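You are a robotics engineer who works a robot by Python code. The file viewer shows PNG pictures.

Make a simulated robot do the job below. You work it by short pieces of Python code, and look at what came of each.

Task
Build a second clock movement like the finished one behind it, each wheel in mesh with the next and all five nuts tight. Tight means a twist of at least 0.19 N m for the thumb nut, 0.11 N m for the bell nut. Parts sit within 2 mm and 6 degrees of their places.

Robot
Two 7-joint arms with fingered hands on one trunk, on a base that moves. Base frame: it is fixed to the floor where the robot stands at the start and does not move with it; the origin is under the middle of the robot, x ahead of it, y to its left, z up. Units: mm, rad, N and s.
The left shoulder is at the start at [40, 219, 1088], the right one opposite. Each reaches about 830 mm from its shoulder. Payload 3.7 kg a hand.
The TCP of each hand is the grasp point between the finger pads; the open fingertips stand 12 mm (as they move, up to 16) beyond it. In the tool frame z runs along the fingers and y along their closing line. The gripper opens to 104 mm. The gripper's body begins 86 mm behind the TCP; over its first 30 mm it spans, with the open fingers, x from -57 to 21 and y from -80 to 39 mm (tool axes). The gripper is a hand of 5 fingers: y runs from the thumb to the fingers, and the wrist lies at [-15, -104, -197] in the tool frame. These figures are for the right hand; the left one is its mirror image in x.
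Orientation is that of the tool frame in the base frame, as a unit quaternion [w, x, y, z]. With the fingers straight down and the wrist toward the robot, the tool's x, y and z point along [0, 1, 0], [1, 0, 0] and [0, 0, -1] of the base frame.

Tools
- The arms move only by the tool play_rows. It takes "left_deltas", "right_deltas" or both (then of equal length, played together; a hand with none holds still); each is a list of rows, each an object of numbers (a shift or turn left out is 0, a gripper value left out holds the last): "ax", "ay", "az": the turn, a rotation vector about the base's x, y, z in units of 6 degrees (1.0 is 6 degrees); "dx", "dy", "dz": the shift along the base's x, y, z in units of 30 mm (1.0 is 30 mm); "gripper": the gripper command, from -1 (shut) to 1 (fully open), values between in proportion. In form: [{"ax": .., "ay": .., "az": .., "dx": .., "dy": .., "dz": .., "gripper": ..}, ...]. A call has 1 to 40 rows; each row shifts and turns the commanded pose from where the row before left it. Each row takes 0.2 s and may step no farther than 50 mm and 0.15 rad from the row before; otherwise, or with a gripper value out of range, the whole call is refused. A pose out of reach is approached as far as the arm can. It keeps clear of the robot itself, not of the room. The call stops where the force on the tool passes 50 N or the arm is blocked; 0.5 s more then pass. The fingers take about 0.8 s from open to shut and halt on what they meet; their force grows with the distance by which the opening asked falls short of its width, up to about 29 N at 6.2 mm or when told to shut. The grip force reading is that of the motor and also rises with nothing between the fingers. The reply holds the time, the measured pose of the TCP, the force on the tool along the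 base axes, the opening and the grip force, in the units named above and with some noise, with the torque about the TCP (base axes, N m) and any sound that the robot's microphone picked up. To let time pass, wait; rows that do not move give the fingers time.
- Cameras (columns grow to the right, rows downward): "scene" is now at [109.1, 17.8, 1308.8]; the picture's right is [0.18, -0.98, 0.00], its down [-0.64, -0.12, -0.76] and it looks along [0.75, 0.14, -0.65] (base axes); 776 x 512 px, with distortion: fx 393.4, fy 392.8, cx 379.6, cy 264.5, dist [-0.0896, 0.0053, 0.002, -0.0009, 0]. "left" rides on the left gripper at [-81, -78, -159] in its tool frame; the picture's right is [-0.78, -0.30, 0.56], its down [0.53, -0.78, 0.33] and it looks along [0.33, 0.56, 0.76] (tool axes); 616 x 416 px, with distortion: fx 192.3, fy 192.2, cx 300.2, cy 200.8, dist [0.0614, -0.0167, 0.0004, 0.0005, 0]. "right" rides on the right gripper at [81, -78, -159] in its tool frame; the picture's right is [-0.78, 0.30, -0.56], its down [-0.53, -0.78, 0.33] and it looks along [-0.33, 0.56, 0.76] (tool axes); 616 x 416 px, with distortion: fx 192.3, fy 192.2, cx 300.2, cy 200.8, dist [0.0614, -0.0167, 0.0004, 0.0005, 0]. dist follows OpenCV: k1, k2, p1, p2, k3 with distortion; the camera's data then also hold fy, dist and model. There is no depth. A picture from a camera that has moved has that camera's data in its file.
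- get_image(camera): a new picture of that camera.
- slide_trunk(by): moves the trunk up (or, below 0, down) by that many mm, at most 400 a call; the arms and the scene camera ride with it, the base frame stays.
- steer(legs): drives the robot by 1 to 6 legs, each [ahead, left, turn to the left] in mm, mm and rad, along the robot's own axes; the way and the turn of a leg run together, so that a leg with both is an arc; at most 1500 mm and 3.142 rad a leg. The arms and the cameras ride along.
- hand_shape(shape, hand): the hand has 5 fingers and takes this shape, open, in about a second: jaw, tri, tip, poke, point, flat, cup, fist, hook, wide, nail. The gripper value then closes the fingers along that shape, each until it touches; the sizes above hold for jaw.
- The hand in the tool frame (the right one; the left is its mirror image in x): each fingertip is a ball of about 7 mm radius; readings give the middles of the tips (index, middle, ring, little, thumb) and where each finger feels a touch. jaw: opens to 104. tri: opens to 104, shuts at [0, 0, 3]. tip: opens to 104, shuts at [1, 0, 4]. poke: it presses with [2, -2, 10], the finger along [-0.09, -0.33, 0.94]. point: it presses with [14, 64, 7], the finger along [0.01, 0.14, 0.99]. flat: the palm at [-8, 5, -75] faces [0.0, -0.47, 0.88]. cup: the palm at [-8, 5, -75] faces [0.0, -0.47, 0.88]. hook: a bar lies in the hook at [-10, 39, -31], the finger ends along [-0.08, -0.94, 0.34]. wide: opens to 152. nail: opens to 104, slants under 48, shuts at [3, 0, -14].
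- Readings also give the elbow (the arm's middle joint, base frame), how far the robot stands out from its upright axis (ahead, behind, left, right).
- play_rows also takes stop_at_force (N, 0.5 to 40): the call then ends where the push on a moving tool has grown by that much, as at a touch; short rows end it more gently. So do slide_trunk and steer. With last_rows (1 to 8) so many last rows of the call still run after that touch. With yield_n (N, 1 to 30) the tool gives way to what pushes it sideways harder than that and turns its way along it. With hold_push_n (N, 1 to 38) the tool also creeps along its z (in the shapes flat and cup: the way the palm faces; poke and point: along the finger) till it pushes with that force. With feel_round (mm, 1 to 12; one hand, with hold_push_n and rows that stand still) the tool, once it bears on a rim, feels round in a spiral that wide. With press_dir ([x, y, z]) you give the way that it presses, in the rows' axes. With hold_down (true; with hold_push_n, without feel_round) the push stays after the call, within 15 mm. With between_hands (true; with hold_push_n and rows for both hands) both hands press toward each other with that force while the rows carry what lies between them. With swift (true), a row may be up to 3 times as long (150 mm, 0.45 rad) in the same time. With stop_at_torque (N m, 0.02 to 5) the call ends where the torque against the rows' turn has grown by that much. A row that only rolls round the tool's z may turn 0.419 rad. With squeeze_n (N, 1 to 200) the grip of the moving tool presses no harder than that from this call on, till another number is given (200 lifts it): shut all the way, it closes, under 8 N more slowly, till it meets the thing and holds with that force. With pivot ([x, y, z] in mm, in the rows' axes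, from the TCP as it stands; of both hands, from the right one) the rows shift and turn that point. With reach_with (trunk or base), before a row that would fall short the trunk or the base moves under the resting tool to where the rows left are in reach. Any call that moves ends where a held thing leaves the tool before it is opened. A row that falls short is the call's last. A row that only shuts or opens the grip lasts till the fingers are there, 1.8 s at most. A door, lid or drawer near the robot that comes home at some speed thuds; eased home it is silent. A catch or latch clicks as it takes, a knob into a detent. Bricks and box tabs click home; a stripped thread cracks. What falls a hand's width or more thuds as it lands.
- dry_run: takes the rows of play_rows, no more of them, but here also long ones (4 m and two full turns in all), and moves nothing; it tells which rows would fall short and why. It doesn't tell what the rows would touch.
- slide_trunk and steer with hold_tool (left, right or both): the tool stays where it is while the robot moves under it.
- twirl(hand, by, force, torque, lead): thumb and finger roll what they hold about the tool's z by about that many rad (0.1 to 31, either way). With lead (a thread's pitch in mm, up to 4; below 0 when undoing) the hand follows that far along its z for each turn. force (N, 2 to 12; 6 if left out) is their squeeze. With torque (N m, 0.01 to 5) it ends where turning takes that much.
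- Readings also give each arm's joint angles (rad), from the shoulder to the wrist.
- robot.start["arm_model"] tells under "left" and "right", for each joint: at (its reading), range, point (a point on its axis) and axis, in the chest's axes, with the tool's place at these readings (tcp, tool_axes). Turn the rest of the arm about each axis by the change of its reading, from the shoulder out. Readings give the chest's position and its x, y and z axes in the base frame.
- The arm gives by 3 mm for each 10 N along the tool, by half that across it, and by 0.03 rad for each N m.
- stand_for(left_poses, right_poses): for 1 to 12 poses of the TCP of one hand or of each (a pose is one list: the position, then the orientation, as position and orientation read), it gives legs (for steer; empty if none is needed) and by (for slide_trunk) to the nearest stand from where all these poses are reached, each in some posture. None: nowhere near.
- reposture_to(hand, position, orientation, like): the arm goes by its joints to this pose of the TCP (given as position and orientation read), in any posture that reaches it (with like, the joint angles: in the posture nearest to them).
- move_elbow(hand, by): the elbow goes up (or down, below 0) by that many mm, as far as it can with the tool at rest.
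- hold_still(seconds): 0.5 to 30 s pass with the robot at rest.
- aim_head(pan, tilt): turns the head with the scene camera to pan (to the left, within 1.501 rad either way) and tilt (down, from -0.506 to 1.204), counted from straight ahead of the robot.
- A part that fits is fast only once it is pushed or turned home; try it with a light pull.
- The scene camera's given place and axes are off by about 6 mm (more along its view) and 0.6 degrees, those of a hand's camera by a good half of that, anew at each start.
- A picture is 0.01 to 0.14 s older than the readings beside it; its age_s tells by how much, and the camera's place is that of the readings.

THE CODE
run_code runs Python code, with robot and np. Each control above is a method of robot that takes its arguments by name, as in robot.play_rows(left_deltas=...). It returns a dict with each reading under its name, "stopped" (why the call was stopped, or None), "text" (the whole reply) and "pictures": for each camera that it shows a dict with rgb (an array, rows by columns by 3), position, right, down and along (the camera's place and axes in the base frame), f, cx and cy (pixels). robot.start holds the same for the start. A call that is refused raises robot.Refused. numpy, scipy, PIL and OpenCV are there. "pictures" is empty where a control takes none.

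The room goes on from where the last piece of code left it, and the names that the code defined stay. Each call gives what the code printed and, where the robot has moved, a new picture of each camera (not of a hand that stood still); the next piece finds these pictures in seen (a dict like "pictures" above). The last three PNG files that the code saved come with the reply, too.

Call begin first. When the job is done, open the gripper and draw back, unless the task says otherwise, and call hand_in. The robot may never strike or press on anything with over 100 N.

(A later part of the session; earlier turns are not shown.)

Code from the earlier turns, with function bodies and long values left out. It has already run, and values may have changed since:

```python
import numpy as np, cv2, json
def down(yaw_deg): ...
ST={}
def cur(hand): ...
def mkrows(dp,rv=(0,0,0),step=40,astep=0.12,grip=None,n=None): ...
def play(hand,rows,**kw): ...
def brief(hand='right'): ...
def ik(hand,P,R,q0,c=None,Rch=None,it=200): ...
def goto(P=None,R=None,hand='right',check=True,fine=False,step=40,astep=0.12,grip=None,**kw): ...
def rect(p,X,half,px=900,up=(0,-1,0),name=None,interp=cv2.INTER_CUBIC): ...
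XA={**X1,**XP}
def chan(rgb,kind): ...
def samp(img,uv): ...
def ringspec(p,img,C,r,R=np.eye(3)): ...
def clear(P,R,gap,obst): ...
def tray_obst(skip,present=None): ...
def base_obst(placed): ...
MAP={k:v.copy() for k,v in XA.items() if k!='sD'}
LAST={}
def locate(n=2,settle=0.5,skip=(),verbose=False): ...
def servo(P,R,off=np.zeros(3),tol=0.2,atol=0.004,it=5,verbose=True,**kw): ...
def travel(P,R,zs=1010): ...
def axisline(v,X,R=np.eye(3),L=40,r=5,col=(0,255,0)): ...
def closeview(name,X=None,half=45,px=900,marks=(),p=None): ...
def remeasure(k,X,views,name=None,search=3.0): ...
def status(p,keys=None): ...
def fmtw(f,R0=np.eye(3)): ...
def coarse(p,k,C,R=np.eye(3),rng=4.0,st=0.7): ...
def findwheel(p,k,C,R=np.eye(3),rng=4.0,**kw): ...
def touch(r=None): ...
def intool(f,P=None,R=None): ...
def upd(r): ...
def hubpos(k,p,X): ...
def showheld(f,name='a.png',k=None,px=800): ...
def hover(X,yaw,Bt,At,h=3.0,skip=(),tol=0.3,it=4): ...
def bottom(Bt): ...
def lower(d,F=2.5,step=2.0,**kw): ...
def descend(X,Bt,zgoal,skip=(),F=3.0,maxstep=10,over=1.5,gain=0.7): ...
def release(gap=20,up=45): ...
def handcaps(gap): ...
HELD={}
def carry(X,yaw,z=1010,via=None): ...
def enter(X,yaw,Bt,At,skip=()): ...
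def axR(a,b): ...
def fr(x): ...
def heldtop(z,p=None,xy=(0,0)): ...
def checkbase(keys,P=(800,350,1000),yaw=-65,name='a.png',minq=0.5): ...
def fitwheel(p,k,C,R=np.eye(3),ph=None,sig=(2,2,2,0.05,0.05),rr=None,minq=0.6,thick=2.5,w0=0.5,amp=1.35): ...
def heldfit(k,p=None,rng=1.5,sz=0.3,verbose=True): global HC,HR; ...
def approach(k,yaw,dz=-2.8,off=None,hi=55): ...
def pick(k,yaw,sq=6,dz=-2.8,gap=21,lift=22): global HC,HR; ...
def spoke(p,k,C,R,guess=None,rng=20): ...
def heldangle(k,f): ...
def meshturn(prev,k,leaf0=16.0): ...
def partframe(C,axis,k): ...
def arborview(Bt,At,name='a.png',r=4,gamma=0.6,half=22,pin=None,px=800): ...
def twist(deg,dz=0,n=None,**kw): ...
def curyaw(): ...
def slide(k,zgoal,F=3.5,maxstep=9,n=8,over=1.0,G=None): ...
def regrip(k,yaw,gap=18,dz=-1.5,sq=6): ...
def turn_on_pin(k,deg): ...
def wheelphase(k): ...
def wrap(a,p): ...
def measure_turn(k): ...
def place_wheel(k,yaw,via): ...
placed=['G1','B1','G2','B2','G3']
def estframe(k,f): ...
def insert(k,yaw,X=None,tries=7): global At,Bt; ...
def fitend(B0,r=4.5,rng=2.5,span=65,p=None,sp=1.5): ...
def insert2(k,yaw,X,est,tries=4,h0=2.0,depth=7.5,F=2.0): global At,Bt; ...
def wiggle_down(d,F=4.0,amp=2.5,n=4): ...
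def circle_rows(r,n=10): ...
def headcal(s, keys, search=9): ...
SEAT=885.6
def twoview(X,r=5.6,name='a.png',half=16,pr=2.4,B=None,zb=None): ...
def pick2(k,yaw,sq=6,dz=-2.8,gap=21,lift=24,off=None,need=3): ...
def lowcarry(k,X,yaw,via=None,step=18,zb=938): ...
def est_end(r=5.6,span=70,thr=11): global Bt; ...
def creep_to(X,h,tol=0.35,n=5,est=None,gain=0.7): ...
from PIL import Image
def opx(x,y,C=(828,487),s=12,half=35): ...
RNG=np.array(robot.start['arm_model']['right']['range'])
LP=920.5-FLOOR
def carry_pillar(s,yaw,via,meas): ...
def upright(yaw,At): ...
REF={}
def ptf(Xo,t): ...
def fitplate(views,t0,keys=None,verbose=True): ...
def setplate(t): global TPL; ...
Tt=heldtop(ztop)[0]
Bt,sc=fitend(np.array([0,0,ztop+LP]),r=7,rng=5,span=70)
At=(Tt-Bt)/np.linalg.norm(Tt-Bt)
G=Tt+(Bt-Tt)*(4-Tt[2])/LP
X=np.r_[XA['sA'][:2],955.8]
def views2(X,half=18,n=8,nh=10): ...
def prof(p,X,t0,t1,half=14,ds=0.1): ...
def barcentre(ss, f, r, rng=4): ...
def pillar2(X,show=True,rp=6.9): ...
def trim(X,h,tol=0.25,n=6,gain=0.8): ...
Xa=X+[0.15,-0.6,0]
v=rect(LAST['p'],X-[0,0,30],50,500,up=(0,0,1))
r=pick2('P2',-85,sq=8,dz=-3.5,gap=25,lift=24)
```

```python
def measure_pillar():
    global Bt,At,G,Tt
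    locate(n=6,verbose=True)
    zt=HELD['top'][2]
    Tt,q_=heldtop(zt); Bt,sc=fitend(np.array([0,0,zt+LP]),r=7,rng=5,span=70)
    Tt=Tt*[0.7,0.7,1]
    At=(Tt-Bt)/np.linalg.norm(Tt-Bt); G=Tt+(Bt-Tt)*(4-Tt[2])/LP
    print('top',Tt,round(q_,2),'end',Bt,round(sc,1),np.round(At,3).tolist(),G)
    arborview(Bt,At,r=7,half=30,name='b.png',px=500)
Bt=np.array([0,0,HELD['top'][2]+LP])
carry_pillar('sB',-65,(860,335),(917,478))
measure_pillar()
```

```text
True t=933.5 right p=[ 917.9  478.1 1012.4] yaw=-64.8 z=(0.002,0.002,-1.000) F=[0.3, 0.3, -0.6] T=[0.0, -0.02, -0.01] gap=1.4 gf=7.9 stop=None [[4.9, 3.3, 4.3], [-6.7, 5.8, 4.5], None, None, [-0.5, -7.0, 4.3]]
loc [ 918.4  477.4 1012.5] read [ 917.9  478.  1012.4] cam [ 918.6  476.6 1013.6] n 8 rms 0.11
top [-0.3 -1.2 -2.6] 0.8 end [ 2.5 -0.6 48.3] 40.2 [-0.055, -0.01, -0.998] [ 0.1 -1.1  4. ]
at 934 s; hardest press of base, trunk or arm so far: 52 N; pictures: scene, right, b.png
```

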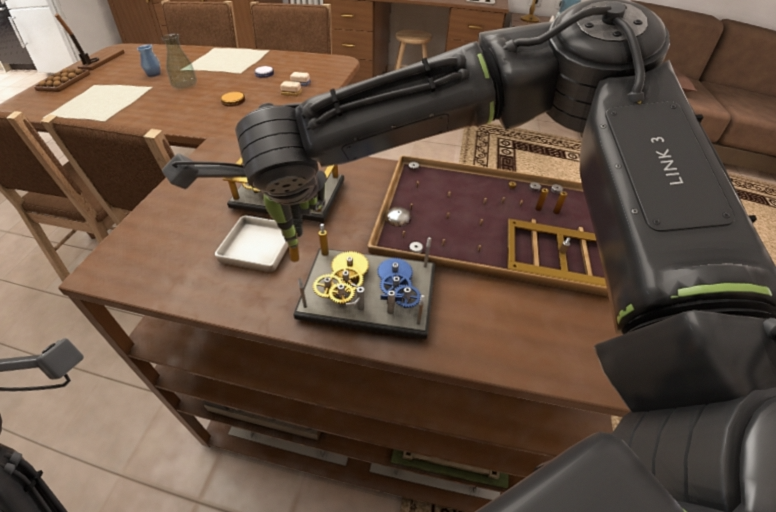

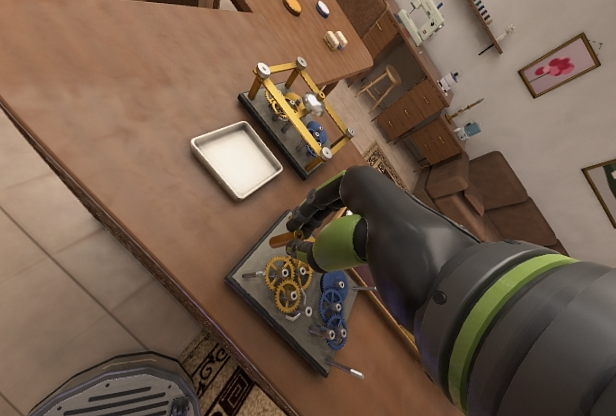

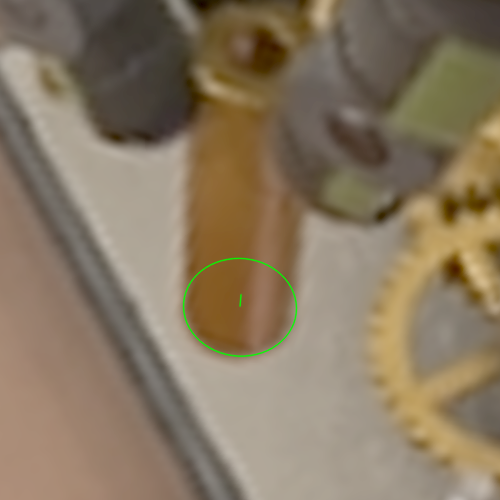

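```python
X=np.r_[XA['sB'][:2],955.8]
MAP.pop('sB',None)
hover(X,-65,Bt,At,h=6)
assert ST['stopped'] is None and np.linalg.norm(bottom(Bt)-X)<9
trim(X,2.5,tol=0.4)
print(brief(),touch())
twoview(X,r=7,pr=3,half=18)
```

```text
err [-0.01, 0.46, -4.13] [-8.6, 0.1, -0.0] n 4 rms 0.10
  err [-0.41, -0.66, -0.82] [1.0, 1.8, -1.6] n 5 rms 0.11
  err [0.1, -0.24, -0.39] [0.3, 2.0, -1.8] n 5 rms 0.11
   trim [0.11, 0.24, 4.08]
   trim [0.02, -0.33, 1.0]
   trim [-0.14, -0.11, 0.43]
t=941.0 right p=[ 899.7  507.2 1006.4] yaw=-64.9 z=(-0.052,-0.014,-0.999) F=[-0.5, 0.5, -0.7] T=[0.04, -0.03, 0.01] gap=3.2 gf=7.7 stop=None [[5.2, 3.8, 3.4], [-4.8, 5.2, 4.1], None, None, [-0.3, -7.4, 2.9]]
right dirs [[-0.91, 0.41], [-0.84, -0.55]] px/mm 22.22222222222222 est bottom-pin [-0.1 -0.   3.1] ['a_B2', 'a_G4', 'a_FLY', 'a_ANC']
at 942 s; hardest press of base, trunk or arm so far: 52 N; pictures: scene, right, a.png
```

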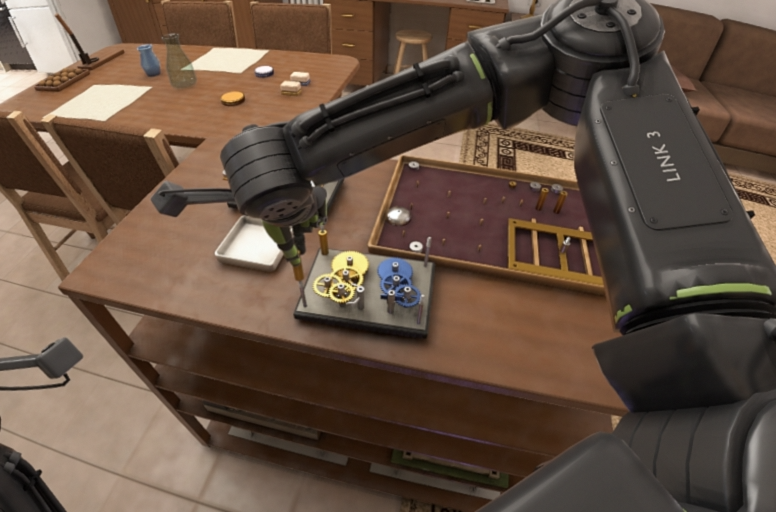

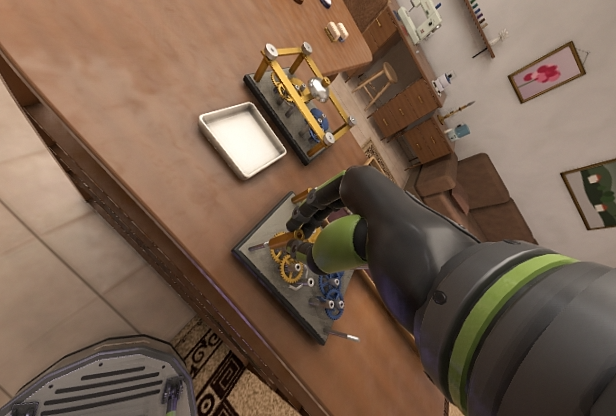

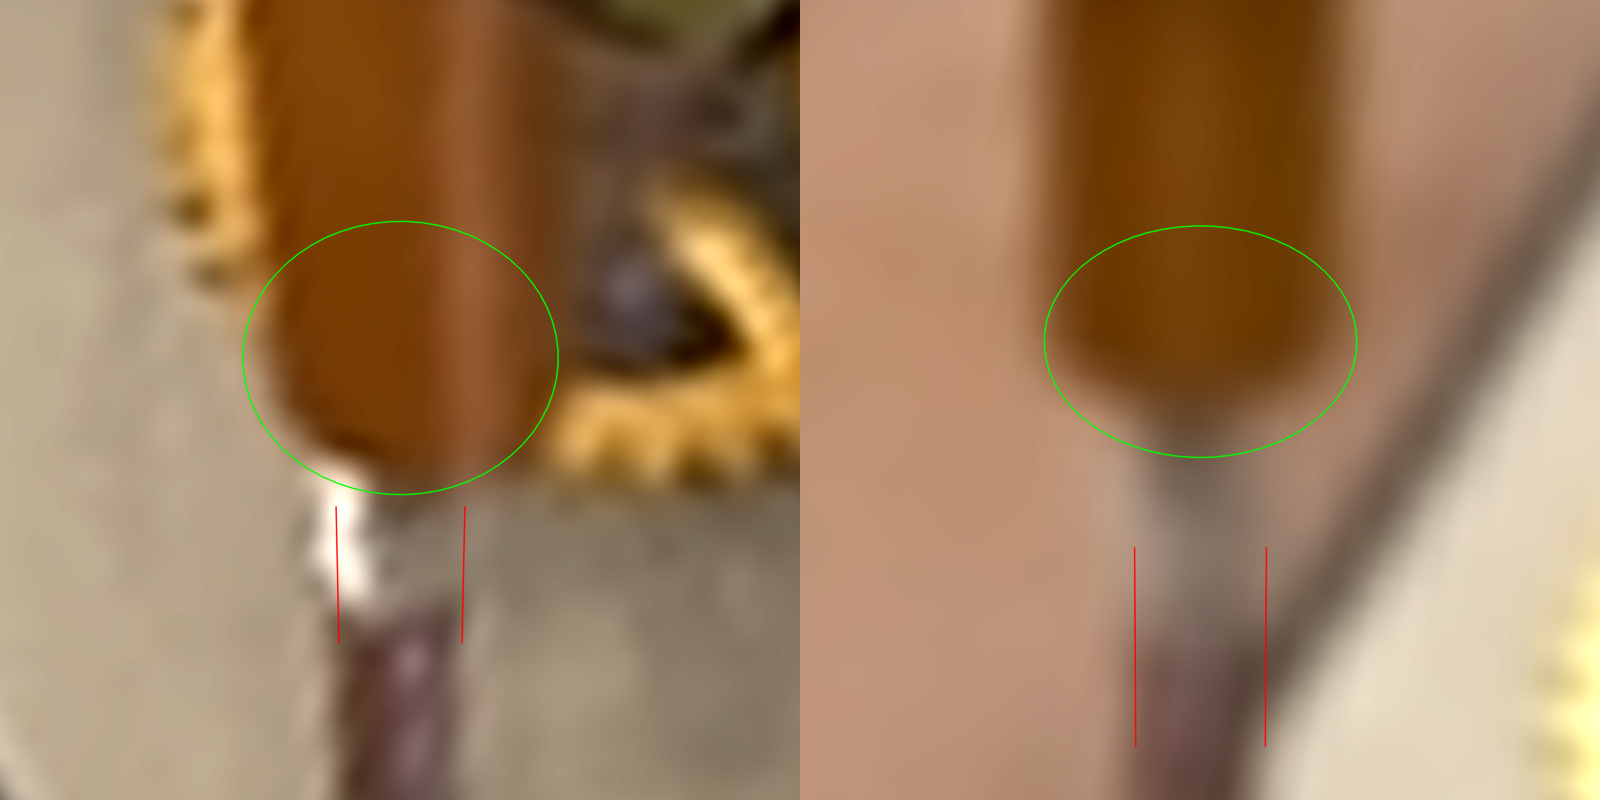

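```python
def try_in(X,Xa,depth=7,F=2.5):
    trim(Xa,1.5)
    play('right',mkrows([0,0,-depth],n=10),stop_at_force=F)
    print(brief(),touch())
    locate(n=3); e=bottom(Bt)-X; print(e)
    return ST['stopped'] is None and e[2]<-3.5
Xa=X+[0.4,-0.7,0]
if try_in(X,Xa):
    XA['pP2']=X+[0.2,-0.3,0]
    slide('P2',SEAT,G=G,n=12,maxstep=10)
    print(brief(),touch())
```

```text
trim [-0.43, 0.71, 1.67]
   trim [-0.19, 0.05, -0.06]
t=945.8 right p=[900.7 507.3 998.3] yaw=-65.1 z=(-0.052,-0.014,-0.999) F=[-0.4, 0.2, -1.5] T=[-0.02, -0.03, 0.02] gap=3.2 gf=8.0 stop=None [[4.9, 5.0, 4.8], [-5.1, 5.2, 4.5], None, None, [-0.2, -7.0, 2.5]]
[ 0.3 -0.2 -6.1]
  above goal 53.55 grip off [-0.21, 0.3] F [0.1, -0.6, -1.4] gap 3.2 None
  above goal 44.21 grip off [0.29, -0.14] F [-0.3, 1.1, -0.4] gap 3.2 None
  above goal 33.42 grip off [0.26, -0.14] F [-0.5, 1.1, -0.1] gap 1.9 None
  above goal 23.25 grip off [0.1, -0.12] F [0.6, 0.7, -0.8] gap 1.9 None
  above goal 12.75 grip off [0.36, -0.02] F [-0.5, 0.4, -0.3] gap 2.4 None
  above goal 3.29 grip off [0.29, 0.49] F [0.0, 1.2, 0.3] gap 2.5 None
  above goal -0.35 grip off [0.0, 0.45] F [-0.6, 1.6, 0.9] gap 1.7 stopped in row 3 (right hand): the force on the tool changed by as muc
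t=961.2 right p=[900.5 507.7 933.6] yaw=-64.8 z=(-0.052,-0.016,-0.999) F=[-0.6, 1.6, 0.9] T=[0.0, 0.0, 0.01] gap=1.7 gf=8.0 stop=None [[5.7, 3.6, 4.2], [-5.9, 4.9, 3.7], None, None, [-1.6, -5.1, 4.0]]
at 961 s; hardest press of base, trunk or arm so far: 52 N; pictures: scene, right
```

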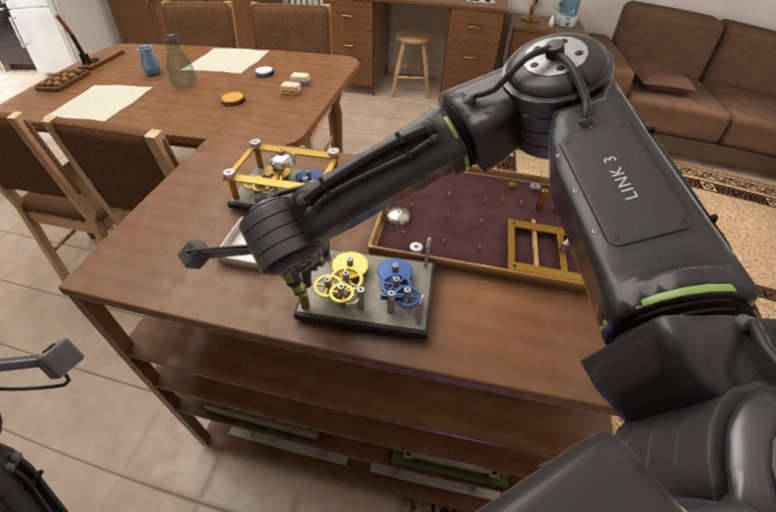

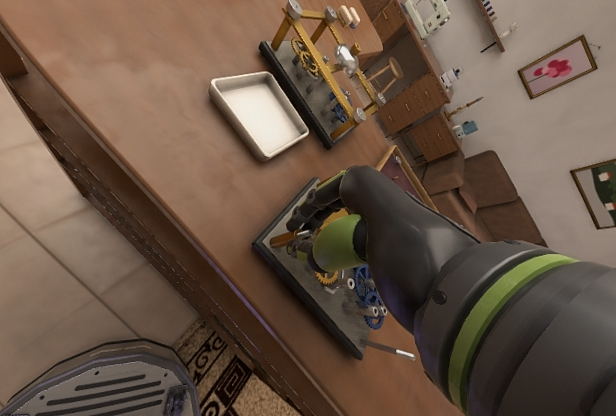

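```python
release(gap=22,up=55)
MAP['sB']=ptf(REF['sB'],TPL)
locate(n=3,verbose=True)
v=rect(LAST['p'],X-[0,0,30],50,500,up=(0,0,1)); Image.fromarray(v['rgb']).save('a.png')
r=pick2('P3',-87,sq=7,dz=-4,gap=25,lift=24)
print(r); print(HELD['top'])
if r:
    Bt=np.array([0,0,HELD['top'][2]+LP])
    P,R=cur('right')
    goto([P[0]+60,P[1]+20,935+Bt[2]],R,step=12) if False else None
```

```text
loc [ 899.8  506.4 1008.4] read [ 899.6  505.8 1008.9] cam [ 899.6  505.  1008.9] n 4 rms 0.06
seen [0.4 0.1] 0.84
seen again [0.7 0. ] 0.73
between fingers [0.6 0. ] 0.74 part in tool [-0.03, 0.46, -4.55] None
t=981.8 right p=[534.   91.1 915. ] yaw=-87.0 z=(-0.002,0.002,-1.000) F=[-1.4, -0.4, 0.5] T=[0.0, -0.04, 0.03] gap=4.9 gf=6.2 stop=None [[4.0, 5.5, 3.4], [-5.3, 5.7, 4.8], None, None, [-1.0, -6.9, 3.1]]
t=983.7 right p=[532.3  92.9 941.3] yaw=-87.0 z=(-0.002,0.002,-1.000) F=[-0.6, -0.1, -1.4] T=[-0.02, 0.0, 0.03] gap=6.3 gf=7.0 stop=None [[4.2, 4.1, 4.1], [-6.4, 5.8, 3.5], None, None, [-0.9, -7.0, 2.7]]
True
[ 0.   0.5 -4.6]
at 984 s; hardest press of base, trunk or arm so far: 52 N; pictures: scene, right, a.png
```

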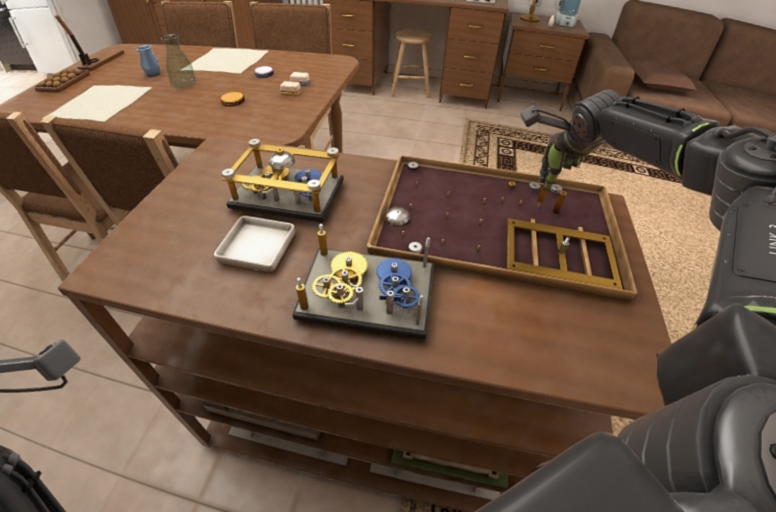

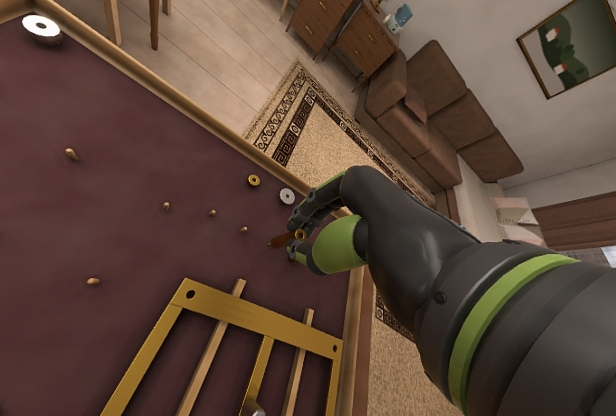

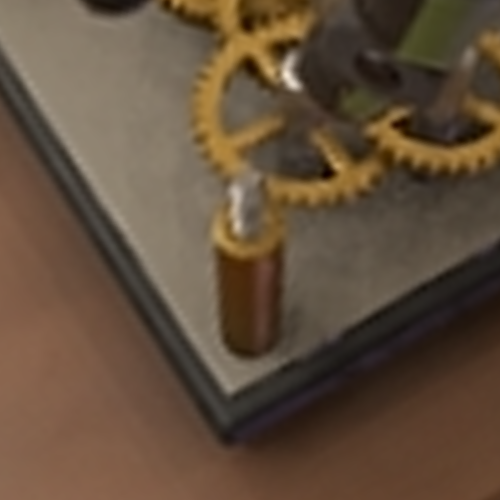

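```python
carry_pillar('sC',-70,(800,310),(835,438))
measure_pillar()
X=np.r_[XA['sC'][:2],955.8]
MAP.pop('sC',None)
goto([X[0]+8,X[1]+6,964+Bt[2]],down(-70),step=15)
hover(X,-70,Bt,At,h=6)
assert ST['stopped'] is None and np.linalg.norm(bottom(Bt)-X)<9
trim(X,2.5,tol=0.4)
print(brief(),touch())
twoview(X,r=7,pr=3,half=18)
```

```text
True t=993.2 right p=[ 835.5  439.  1008.2] yaw=-70.2 z=(0.004,0.001,-1.000) F=[0.3, 0.8, 0.5] T=[0.02, 0.0, -0.02] gap=4.8 gf=4.7 stop=None [[5.8, 5.0, 4.5], [-5.7, 5.5, 4.5], None, None, [-0.4, -6.3, 3.4]]
loc [ 835.6  437.9 1007.8] read [ 835.4  439.  1008.7] cam [ 836.   437.7 1009.1] n 9 rms 0.11
top [-0.4 -0.6 -4.6] 0.69 end [ 0.4 -1.7 46.3] 11.0 [-0.016, 0.021, -1.0] [-0.3 -0.8  4. ]
  err [-0.29, 0.04, -3.75] [-0.4, -1.3, -3.0] n 12 rms 0.15
  err [0.13, -0.07, -0.42] [-0.7, -0.7, -3.6] n 12 rms 0.20
   trim [-0.11, -0.02, 3.99]
   trim [0.23, -0.57, 1.29]
   trim [-0.13, -0.52, 0.07]
   trim [0.3, -0.21, 0.77]
t=1002.4 right p=[ 733.5  357.7 1005.5] yaw=-69.8 z=(-0.010,-0.022,-1.000) F=[-0.9, -0.6, -0.6] T=[-0.02, -0.01, 0.02] gap=4.8 gf=5.3 stop=None [[5.2, 4.8, 4.3], [-6.0, 4.8, 3.9], None, None, [0.7, -5.3, 2.5]]
right dirs [[-0.9, 0.43], [-0.99, -0.12]] px/mm 22.22222222222222 est bottom-pin [ 0.3 -0.2  3.2] ['BELL', 'H3', 'N2', 'a_G2', 'a_B2', 'a_G3', 'f_N3', 'a_B3', 'a_G4', 'a_FLY', 'a_ANC', 'sA']
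at 1003 s; hardest press of base, trunk or arm so far: 52 N; pictures: scene, right, b.png, a.png
```

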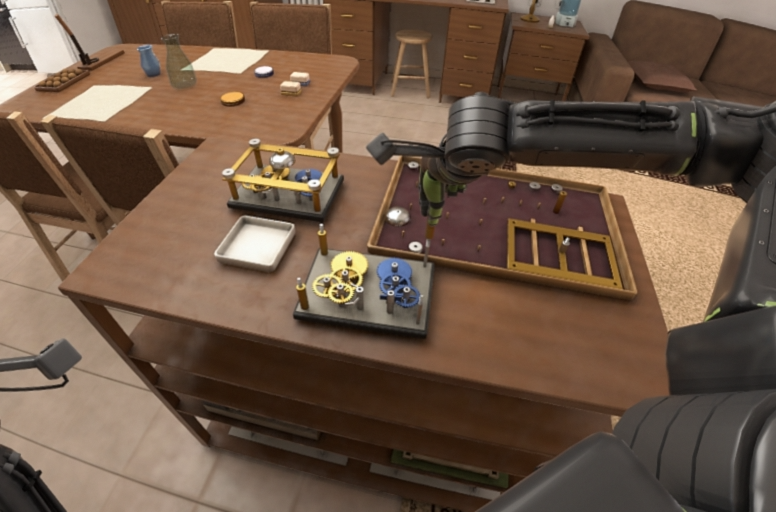

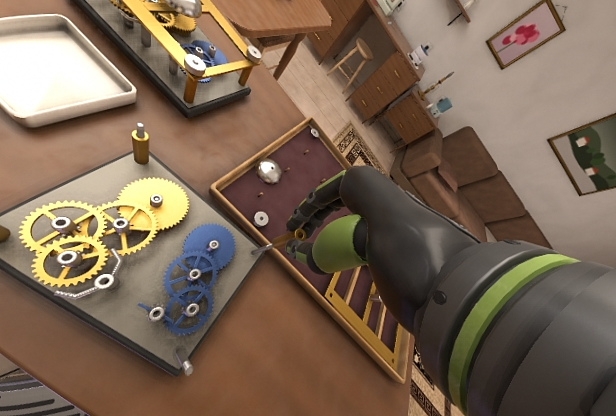

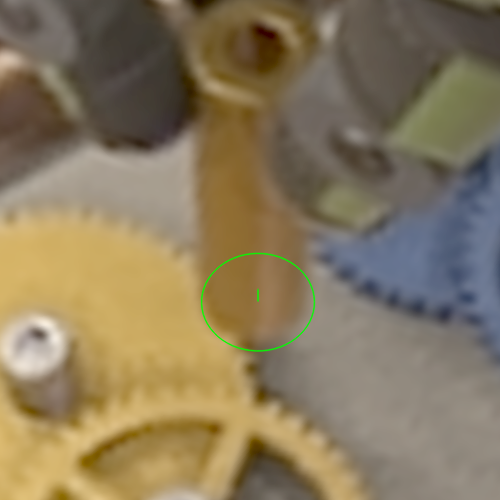

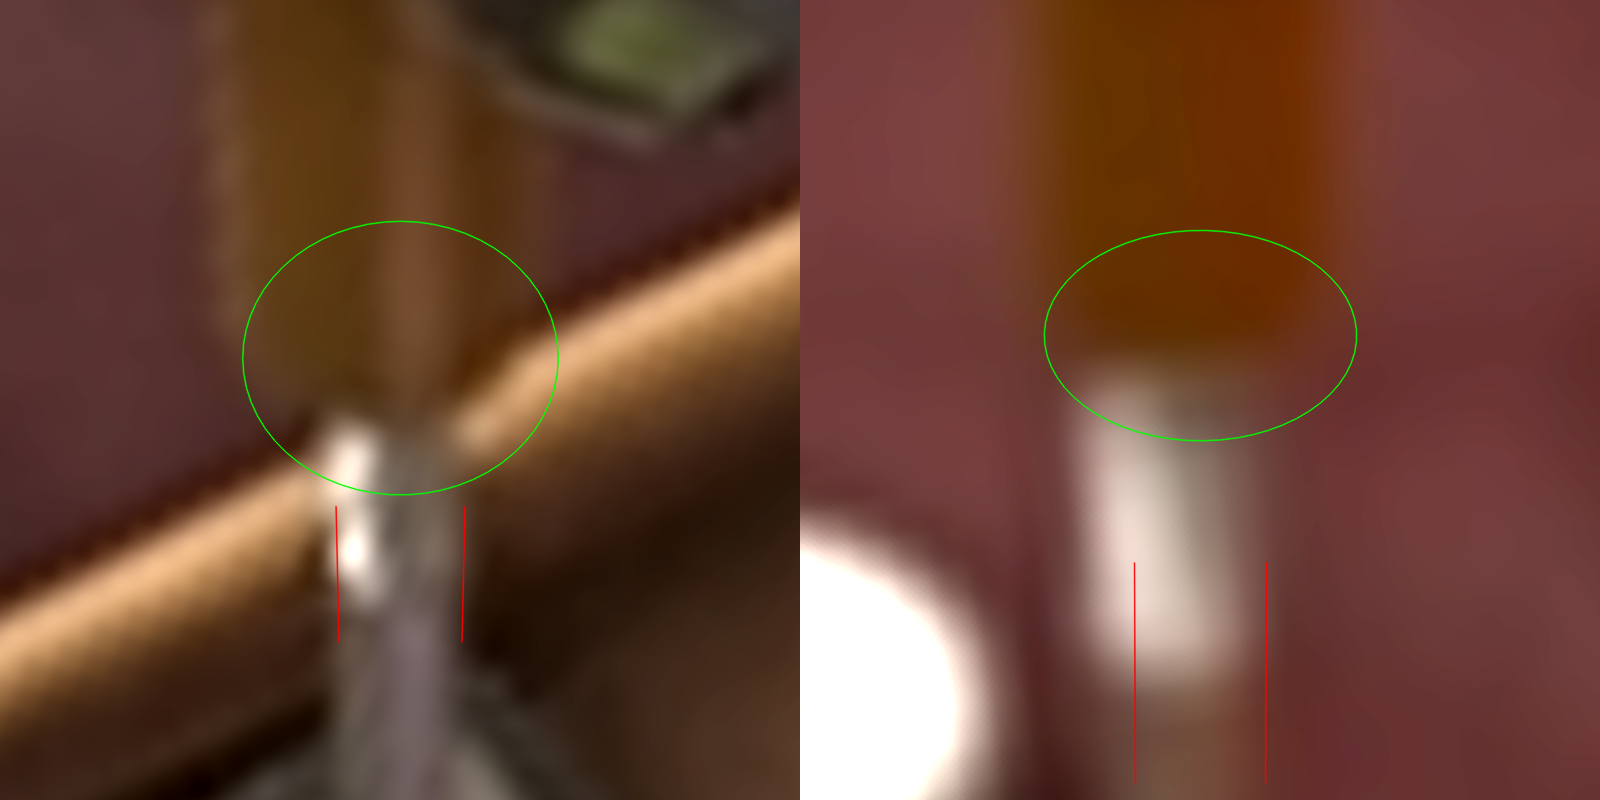

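```python
def fixB(seen_off,X):
    global Bt
    e=bottom(Bt)-X
    d=np.r_[np.array(seen_off)-e[:2],0]
    Bt=Bt+LAST['R'].T@d
    print('Bt',Bt)
fixB((-0.05,-1.8),X)
trim(X,2.0,tol=0.3)
twoview(X,r=7,pr=3,half=18)
```

```text
Bt [-0.5 -0.3 46.4]
   trim [-0.07, -1.8, 1.21]
   trim [0.17, 0.21, -0.2]
right dirs [[-0.9, 0.43], [-0.99, -0.12]] px/mm 22.22222222222222 est bottom-pin [0.2 0.2 1.9] ['BELL', 'H3', 'N2', 'a_G2', 'a_B2', 'a_G3', 'f_N3', 'a_B3', 'a_G4', 'a_FLY', 'a_ANC', 'sA']
at 1005 s; hardest press of base, trunk or arm so far: 52 N; pictures: scene, a.png
```

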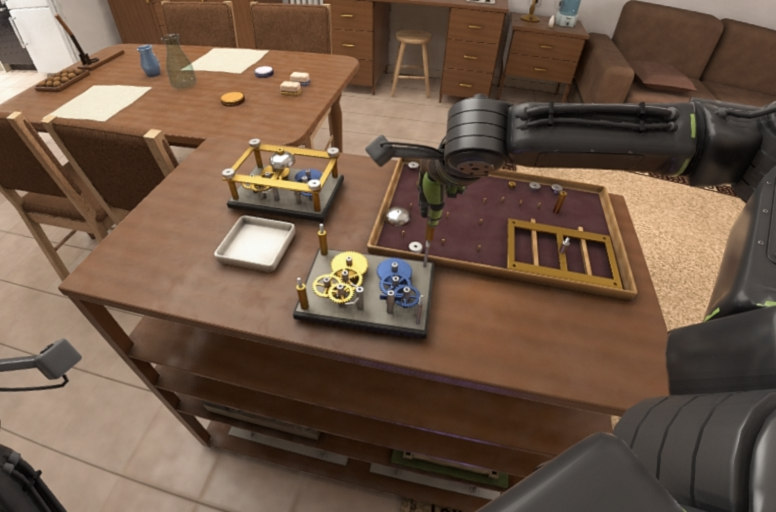

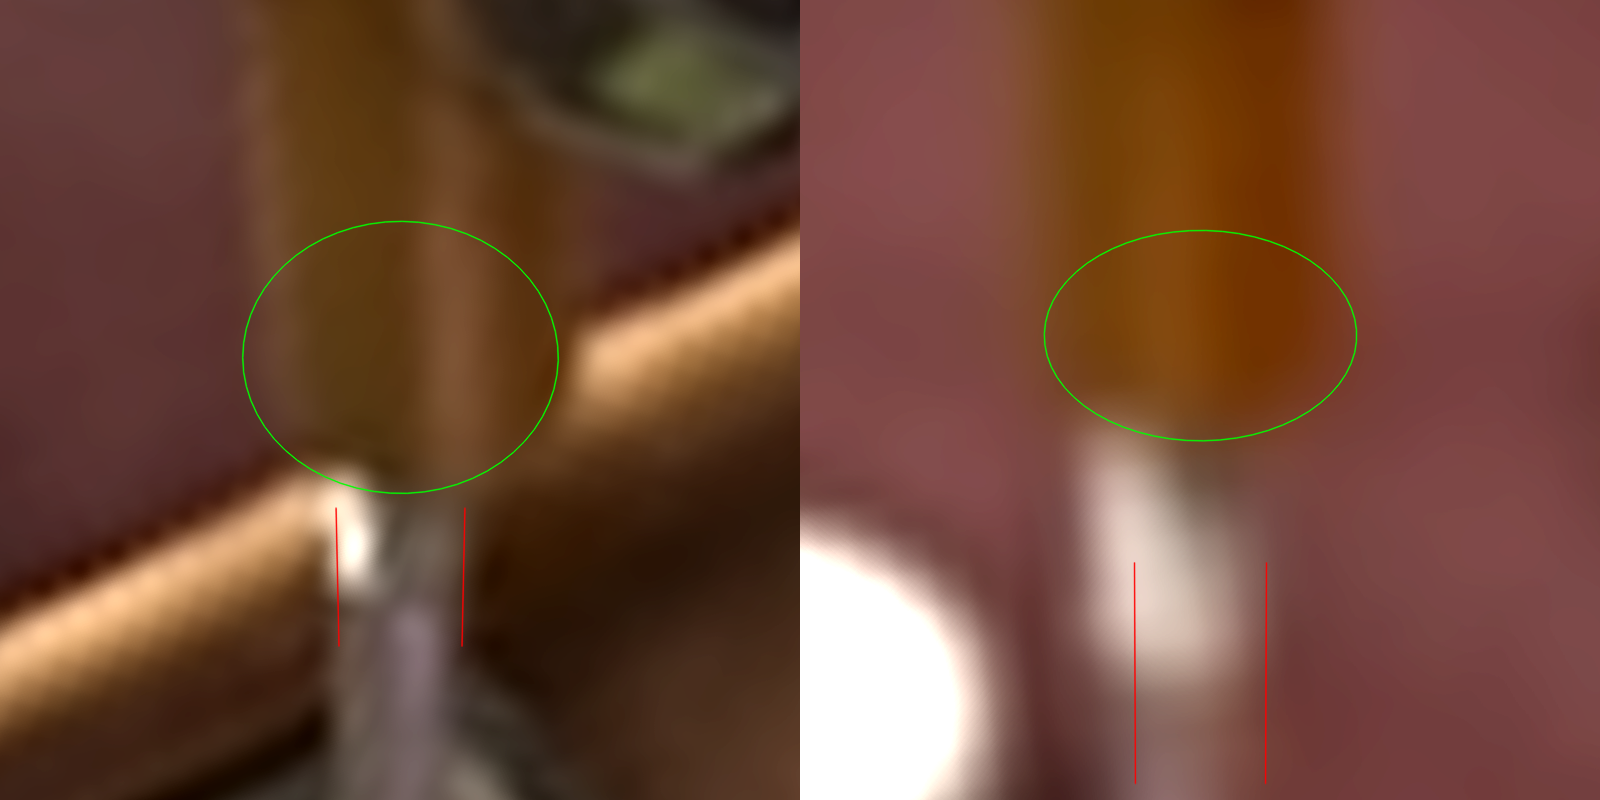

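```python
fixB((-0.3,0.95),X)
if try_in(X,X):
    XA['pP3']=X.copy()
    slide('P3',SEAT,G=G,n=12,maxstep=10)
    print(brief(),touch())
else:
    twoview(X,r=7,pr=3,half=18)
```

```text
Bt [-0.7 -1.3 46.4]
   trim [-0.34, 0.96, 0.4]
   trim [-0.45, -0.04, 0.15]
   trim [0.9, -0.29, 0.51]
   trim [-0.1, 0.54, 0.05]
   trim [-0.23, -0.35, 0.86]
   trim [-0.37, -0.02, -0.88]
t=1014.2 right p=[733.3 358.7 996.9] yaw=-69.8 z=(-0.010,-0.022,-1.000) F=[-0.4, -0.1, -1.4] T=[0.01, 0.01, -0.02] gap=6.9 gf=5.0 stop=None [[3.8, 4.3, 4.4], [-6.7, 4.8, 3.9], None, None, [0.0, -7.3, 2.4]]
[-0.6 -0.2 -5.3]
  above goal 53.95 grip off [0.23, 0.73] F [-0.5, -0.1, -0.2] gap 6.9 None
  above goal 44.31 grip off [-0.19, -0.53] F [-1.0, -0.2, -0.7] gap 5.4 None
  above goal 34.58 grip off [0.24, -0.32] F [-0.1, 0.6, 0.2] gap 5.3 None
  above goal 23.53 grip off [0.57, -0.28] F [-1.4, 0.0, -0.5] gap 5.3 None
  above goal 13.19 grip off [-0.7, -0.56] F [1.0, 0.7, -0.8] gap 5.3 None
  above goal 3.55 grip off [0.17, 0.36] F [-0.6, -2.0, 0.4] gap 5.9 None
  above goal 0.20 grip off [0.15, 0.45] F [-0.8, 0.3, 1.7] gap 6.4 None
  above goal -0.41 grip off [0.39, 0.16] F [0.6, 0.5, 3.5] gap 6.5 None
t=1031.0 right p=[734.1 358.4 930.5] yaw=-69.7 z=(-0.006,-0.023,-1.000) F=[0.6, 0.5, 3.5] T=[0.01, 0.0, 0.01] gap=6.5 gf=7.0 stop=None [[5.1, 5.0, 4.6], [-6.5, 5.4, 2.7], None, None, [0.0, -5.9, 2.9]]
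at 1031 s; hardest press of base, trunk or arm so far: 52 N; pictures: scene, right
```

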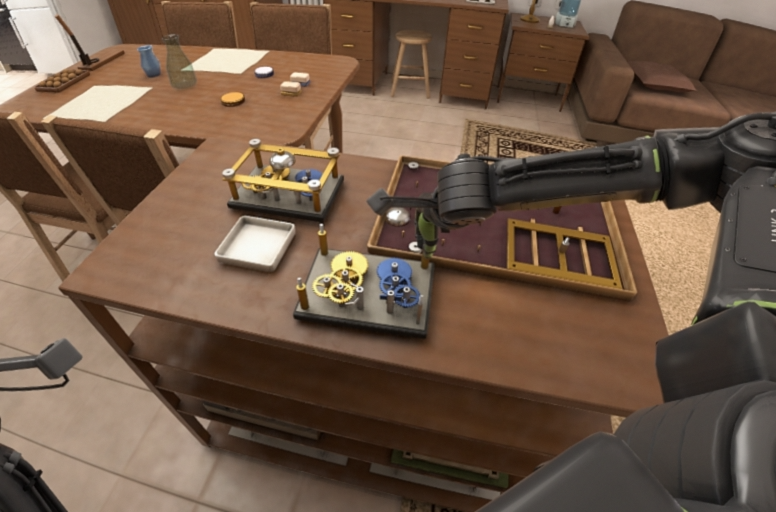

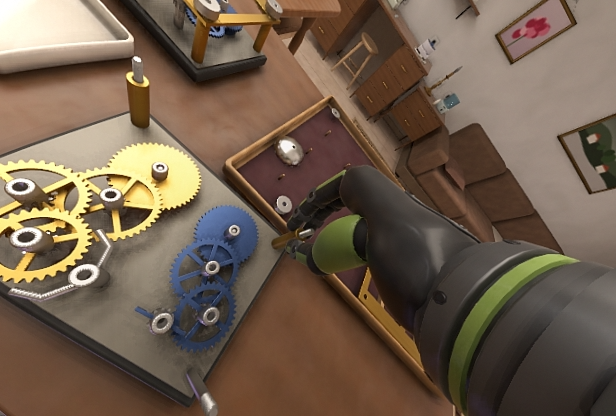

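```python
release(gap=22,up=55)
MAP['sC']=ptf(REF['sC'],TPL)
locate(n=3,verbose=True)
v=rect(LAST['p'],X-[0,0,30],50,500,up=(0,0,1)); Image.fromarray(v['rgb']).save('a.png')
q0=np.array(ST['right_joint angles'])
s='sD'
for yaw in (-95,-85,-70,-45,-20,0,20,40):
    out=[]
    for z in (1010,932):
        q,e=ik('right',np.r_[XA[s][:2],z],down(yaw),q0)
        m=np.minimum(q-RNG[:,0],RNG[:,1]-q)
        out.append((round(float(e),2),round(float(m.min()),2),int(m.argmin())))
    ob={k:v for k,v in base_obst(placed).items() if k!=s}
    print(s,yaw,out,clear(np.r_[XA[s][:2],932.3],down(yaw),22,ob))
print(base_obst(placed)['B3'],XA['pB3'])
```

```text
loc [ 733.1  356.8 1005.4] read [ 733.8  355.8 1004.7] cam [ 734.6  356.2 1005.6] n 12 rms 0.19
sD -95 [(0.0, 0.12, 3), (0.0, 0.14, 3)] (np.float64(10.62494022973535), 'B3')
sD -85 [(0.0, 0.07, 3), (0.0, 0.09, 3)] (np.float64(8.044246797958277), 'B3')
sD -70 [(0.0, 0.03, 3), (0.0, 0.05, 3)] (np.float64(6.243683340472933), 'B3')
sD -45 [(0.0, 0.05, 3), (0.0, 0.07, 3)] (np.float64(9.396845178206537), 'B3')
sD -20 [(0.0, 0.15, 3), (0.0, 0.17, 3)] (np.float64(6.52972737877815), 'B3')
sD 0 [(0.0, 0.27, 3), (0.0, 0.29, 3)] (np.float64(9.917182205915049), 'B3')
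sD 20 [(0.0, 0.42, 3), (0.0, 0.36, 2)] (np.float64(12.490021791146916), 'FLY')
sD 40 [(0.0, 0.51, 2), (0.0, 0.41, 2)] (np.float64(18.389147095607093), 'FLY')
(np.float64(743.622221883327), np.float64(454.88448501729755), np.float64(926.3739384302265), 5) [743.6 454.9 914.1]
at 1037 s; hardest press of base, trunk or arm so far: 52 N; pictures: scene, right, a.png
```

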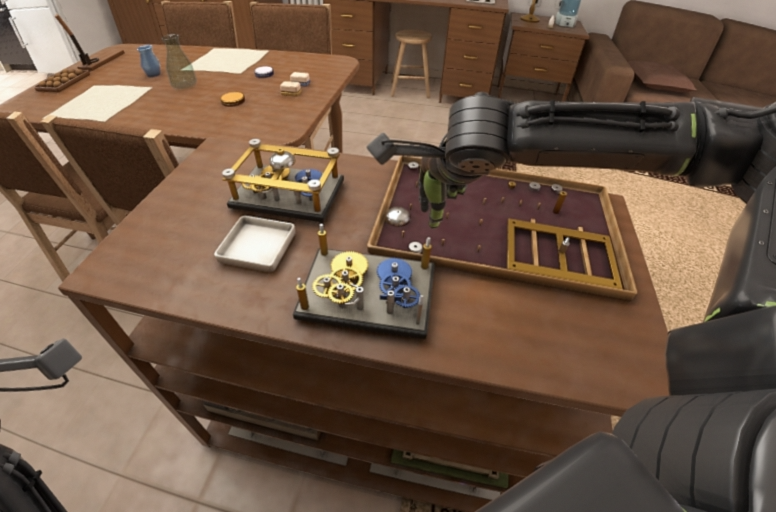

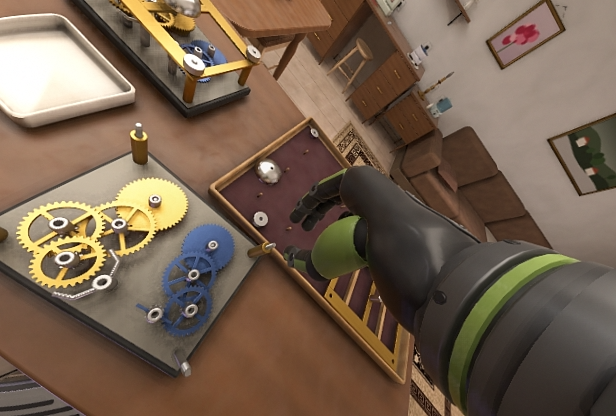

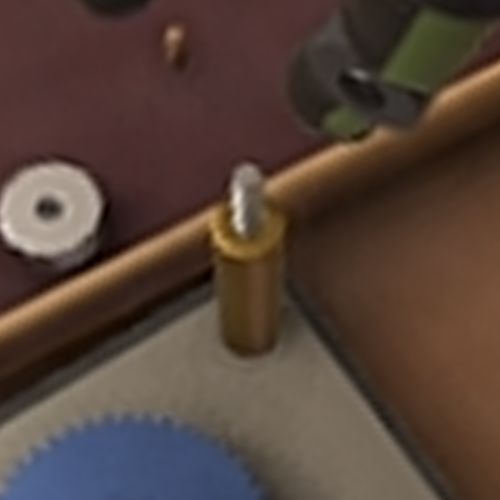

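```python
r=pick2('P4',-90,sq=8,dz=-4,gap=25,lift=24)
print(r); print(HELD['top'])
if r:
    Bt=np.array([0,0,HELD['top'][2]+LP])
    P,R=cur('right')
    ok=goto([P[0],P[1],938+Bt[2]],R,step=12)
    ok=ok and goto([640,200,938+Bt[2]],down(-70),step=18,astep=0.05)
    ok=ok and goto([665,400,938+Bt[2]],down(-20),step=18,astep=0.06)
    ok=ok and goto([670,450,964+Bt[2]],down(35),step=12,astep=0.07)
    ok=ok and goto([722,503,964+Bt[2]],down(35),step=12,astep=0.07)
    print(ok,brief(),touch())
    measure_pillar()
```

```text
seen [0.4 0.2] 0.87
seen again [0.6 0.2] 0.72
between fingers [0.6 0.1] 0.76 part in tool [-0.06, 0.4, -4.34] None
t=1049.7 right p=[493.7  88.9 915.5] yaw=-90.2 z=(-0.002,-0.004,-1.000) F=[-0.1, 0.3, -0.1] T=[0.03, 0.01, 0.05] gap=5.6 gf=5.6 stop=None [[4.1, 5.4, 4.4], [-6.0, 5.9, 3.7], None, None, [-1.3, -6.7, 2.7]]
t=1051.7 right p=[493.3  90.  939. ] yaw=-90.2 z=(-0.002,-0.004,-1.000) F=[0.3, 0.6, 0.1] T=[0.0, -0.01, -0.01] gap=5.6 gf=5.9 stop=None [[4.6, 3.6, 4.3], [-5.9, 6.5, 3.8], None, None, [-0.7, -6.6, 2.6]]
True
[ 0.   0.4 -4.5]
True t=1064.9 right p=[ 722.1  503.3 1009.2] yaw=35.1 z=(0.002,-0.001,-1.000) F=[-0.4, -0.5, 0.0] T=[0.01, 0.03, 0.0] gap=5.1 gf=8.3 stop=None [[4.2, 3.4, 3.6], [-7.5, 5.5, 3.8], None, None, [-1.1, -6.0, 3.0]]
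loc [ 723.4  505.  1008.5] read [ 722.4  503.2 1008.9] cam [ 723.7  505.2 1008.9] n 6 rms 0.18
top [-1.1 -0.2 -4.5] 0.81 end [-1.2 -2.  46.4] 30.1 [0.002, 0.036, -0.999] [-1.1 -0.5  4. ]
at 1065 s; hardest press of base, trunk or arm so far: 52 N; pictures: scene, right, b.png
```

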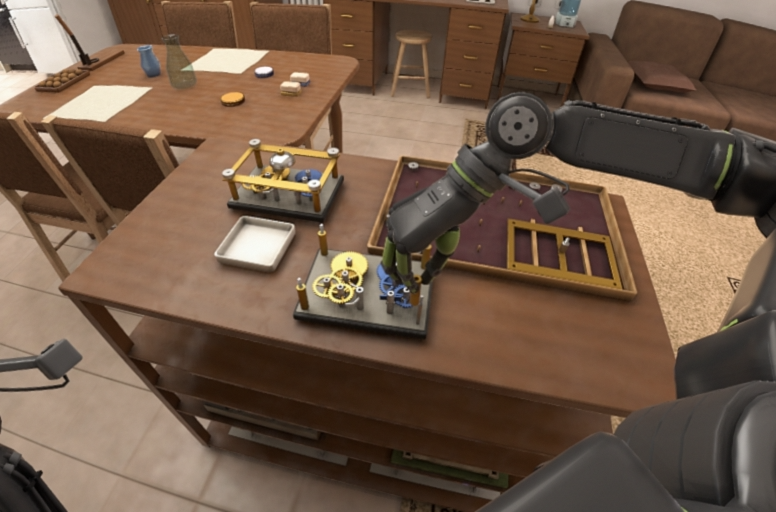

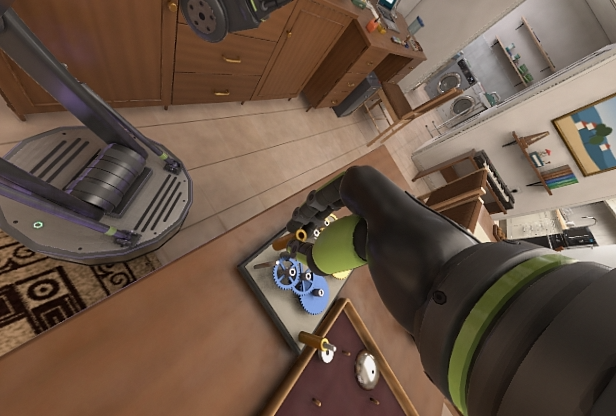

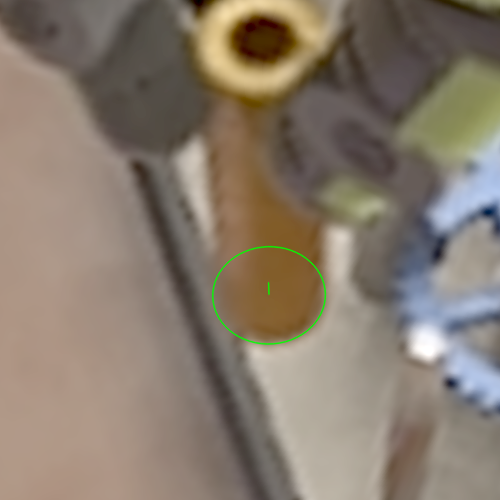

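```python
X=np.r_[XA['sD'][:2],955.8]
MAP.pop('sD',None)
hover(X,35,Bt,At,h=6)
assert ST['stopped'] is None and np.linalg.norm(bottom(Bt)-X)<9
trim(X,2.3,tol=0.4)
print(brief(),touch())
twoview(X,r=7,pr=3,half=18)
```

```text
err [-2.32, -0.78, -3.93] [2.6, 1.2, -0.0] n 3 rms 0.18
  err [0.12, 0.65, -1.6] [1.7, 2.0, 2.6] n 2 rms 0.25
  err [-0.27, -0.07, -0.67] [2.2, 3.3, 2.0] n 2 rms 0.23
   trim [0.28, 0.01, 4.41]
   trim [-0.56, -0.29, -0.01]
   trim [-0.22, -0.39, -0.1]
t=1072.6 right p=[ 712.7  482.6 1004.5] yaw=34.8 z=(0.030,0.018,-0.999) F=[-0.1, -0.1, -0.6] T=[0.03, -0.01, -0.03] gap=5.1 gf=7.7 stop=None [[3.9, 4.1, 3.2], [-6.4, 6.2, 3.7], None, None, [-1.1, -6.1, 2.9]]
right dirs [[-0.15, -0.99], [-0.99, -0.11]] px/mm 22.22222222222222 est bottom-pin [-0.2 -0.4  2.2] ['N2', 'sC']
at 1073 s; hardest press of base, trunk or arm so far: 52 N; pictures: scene, right, a.png
```

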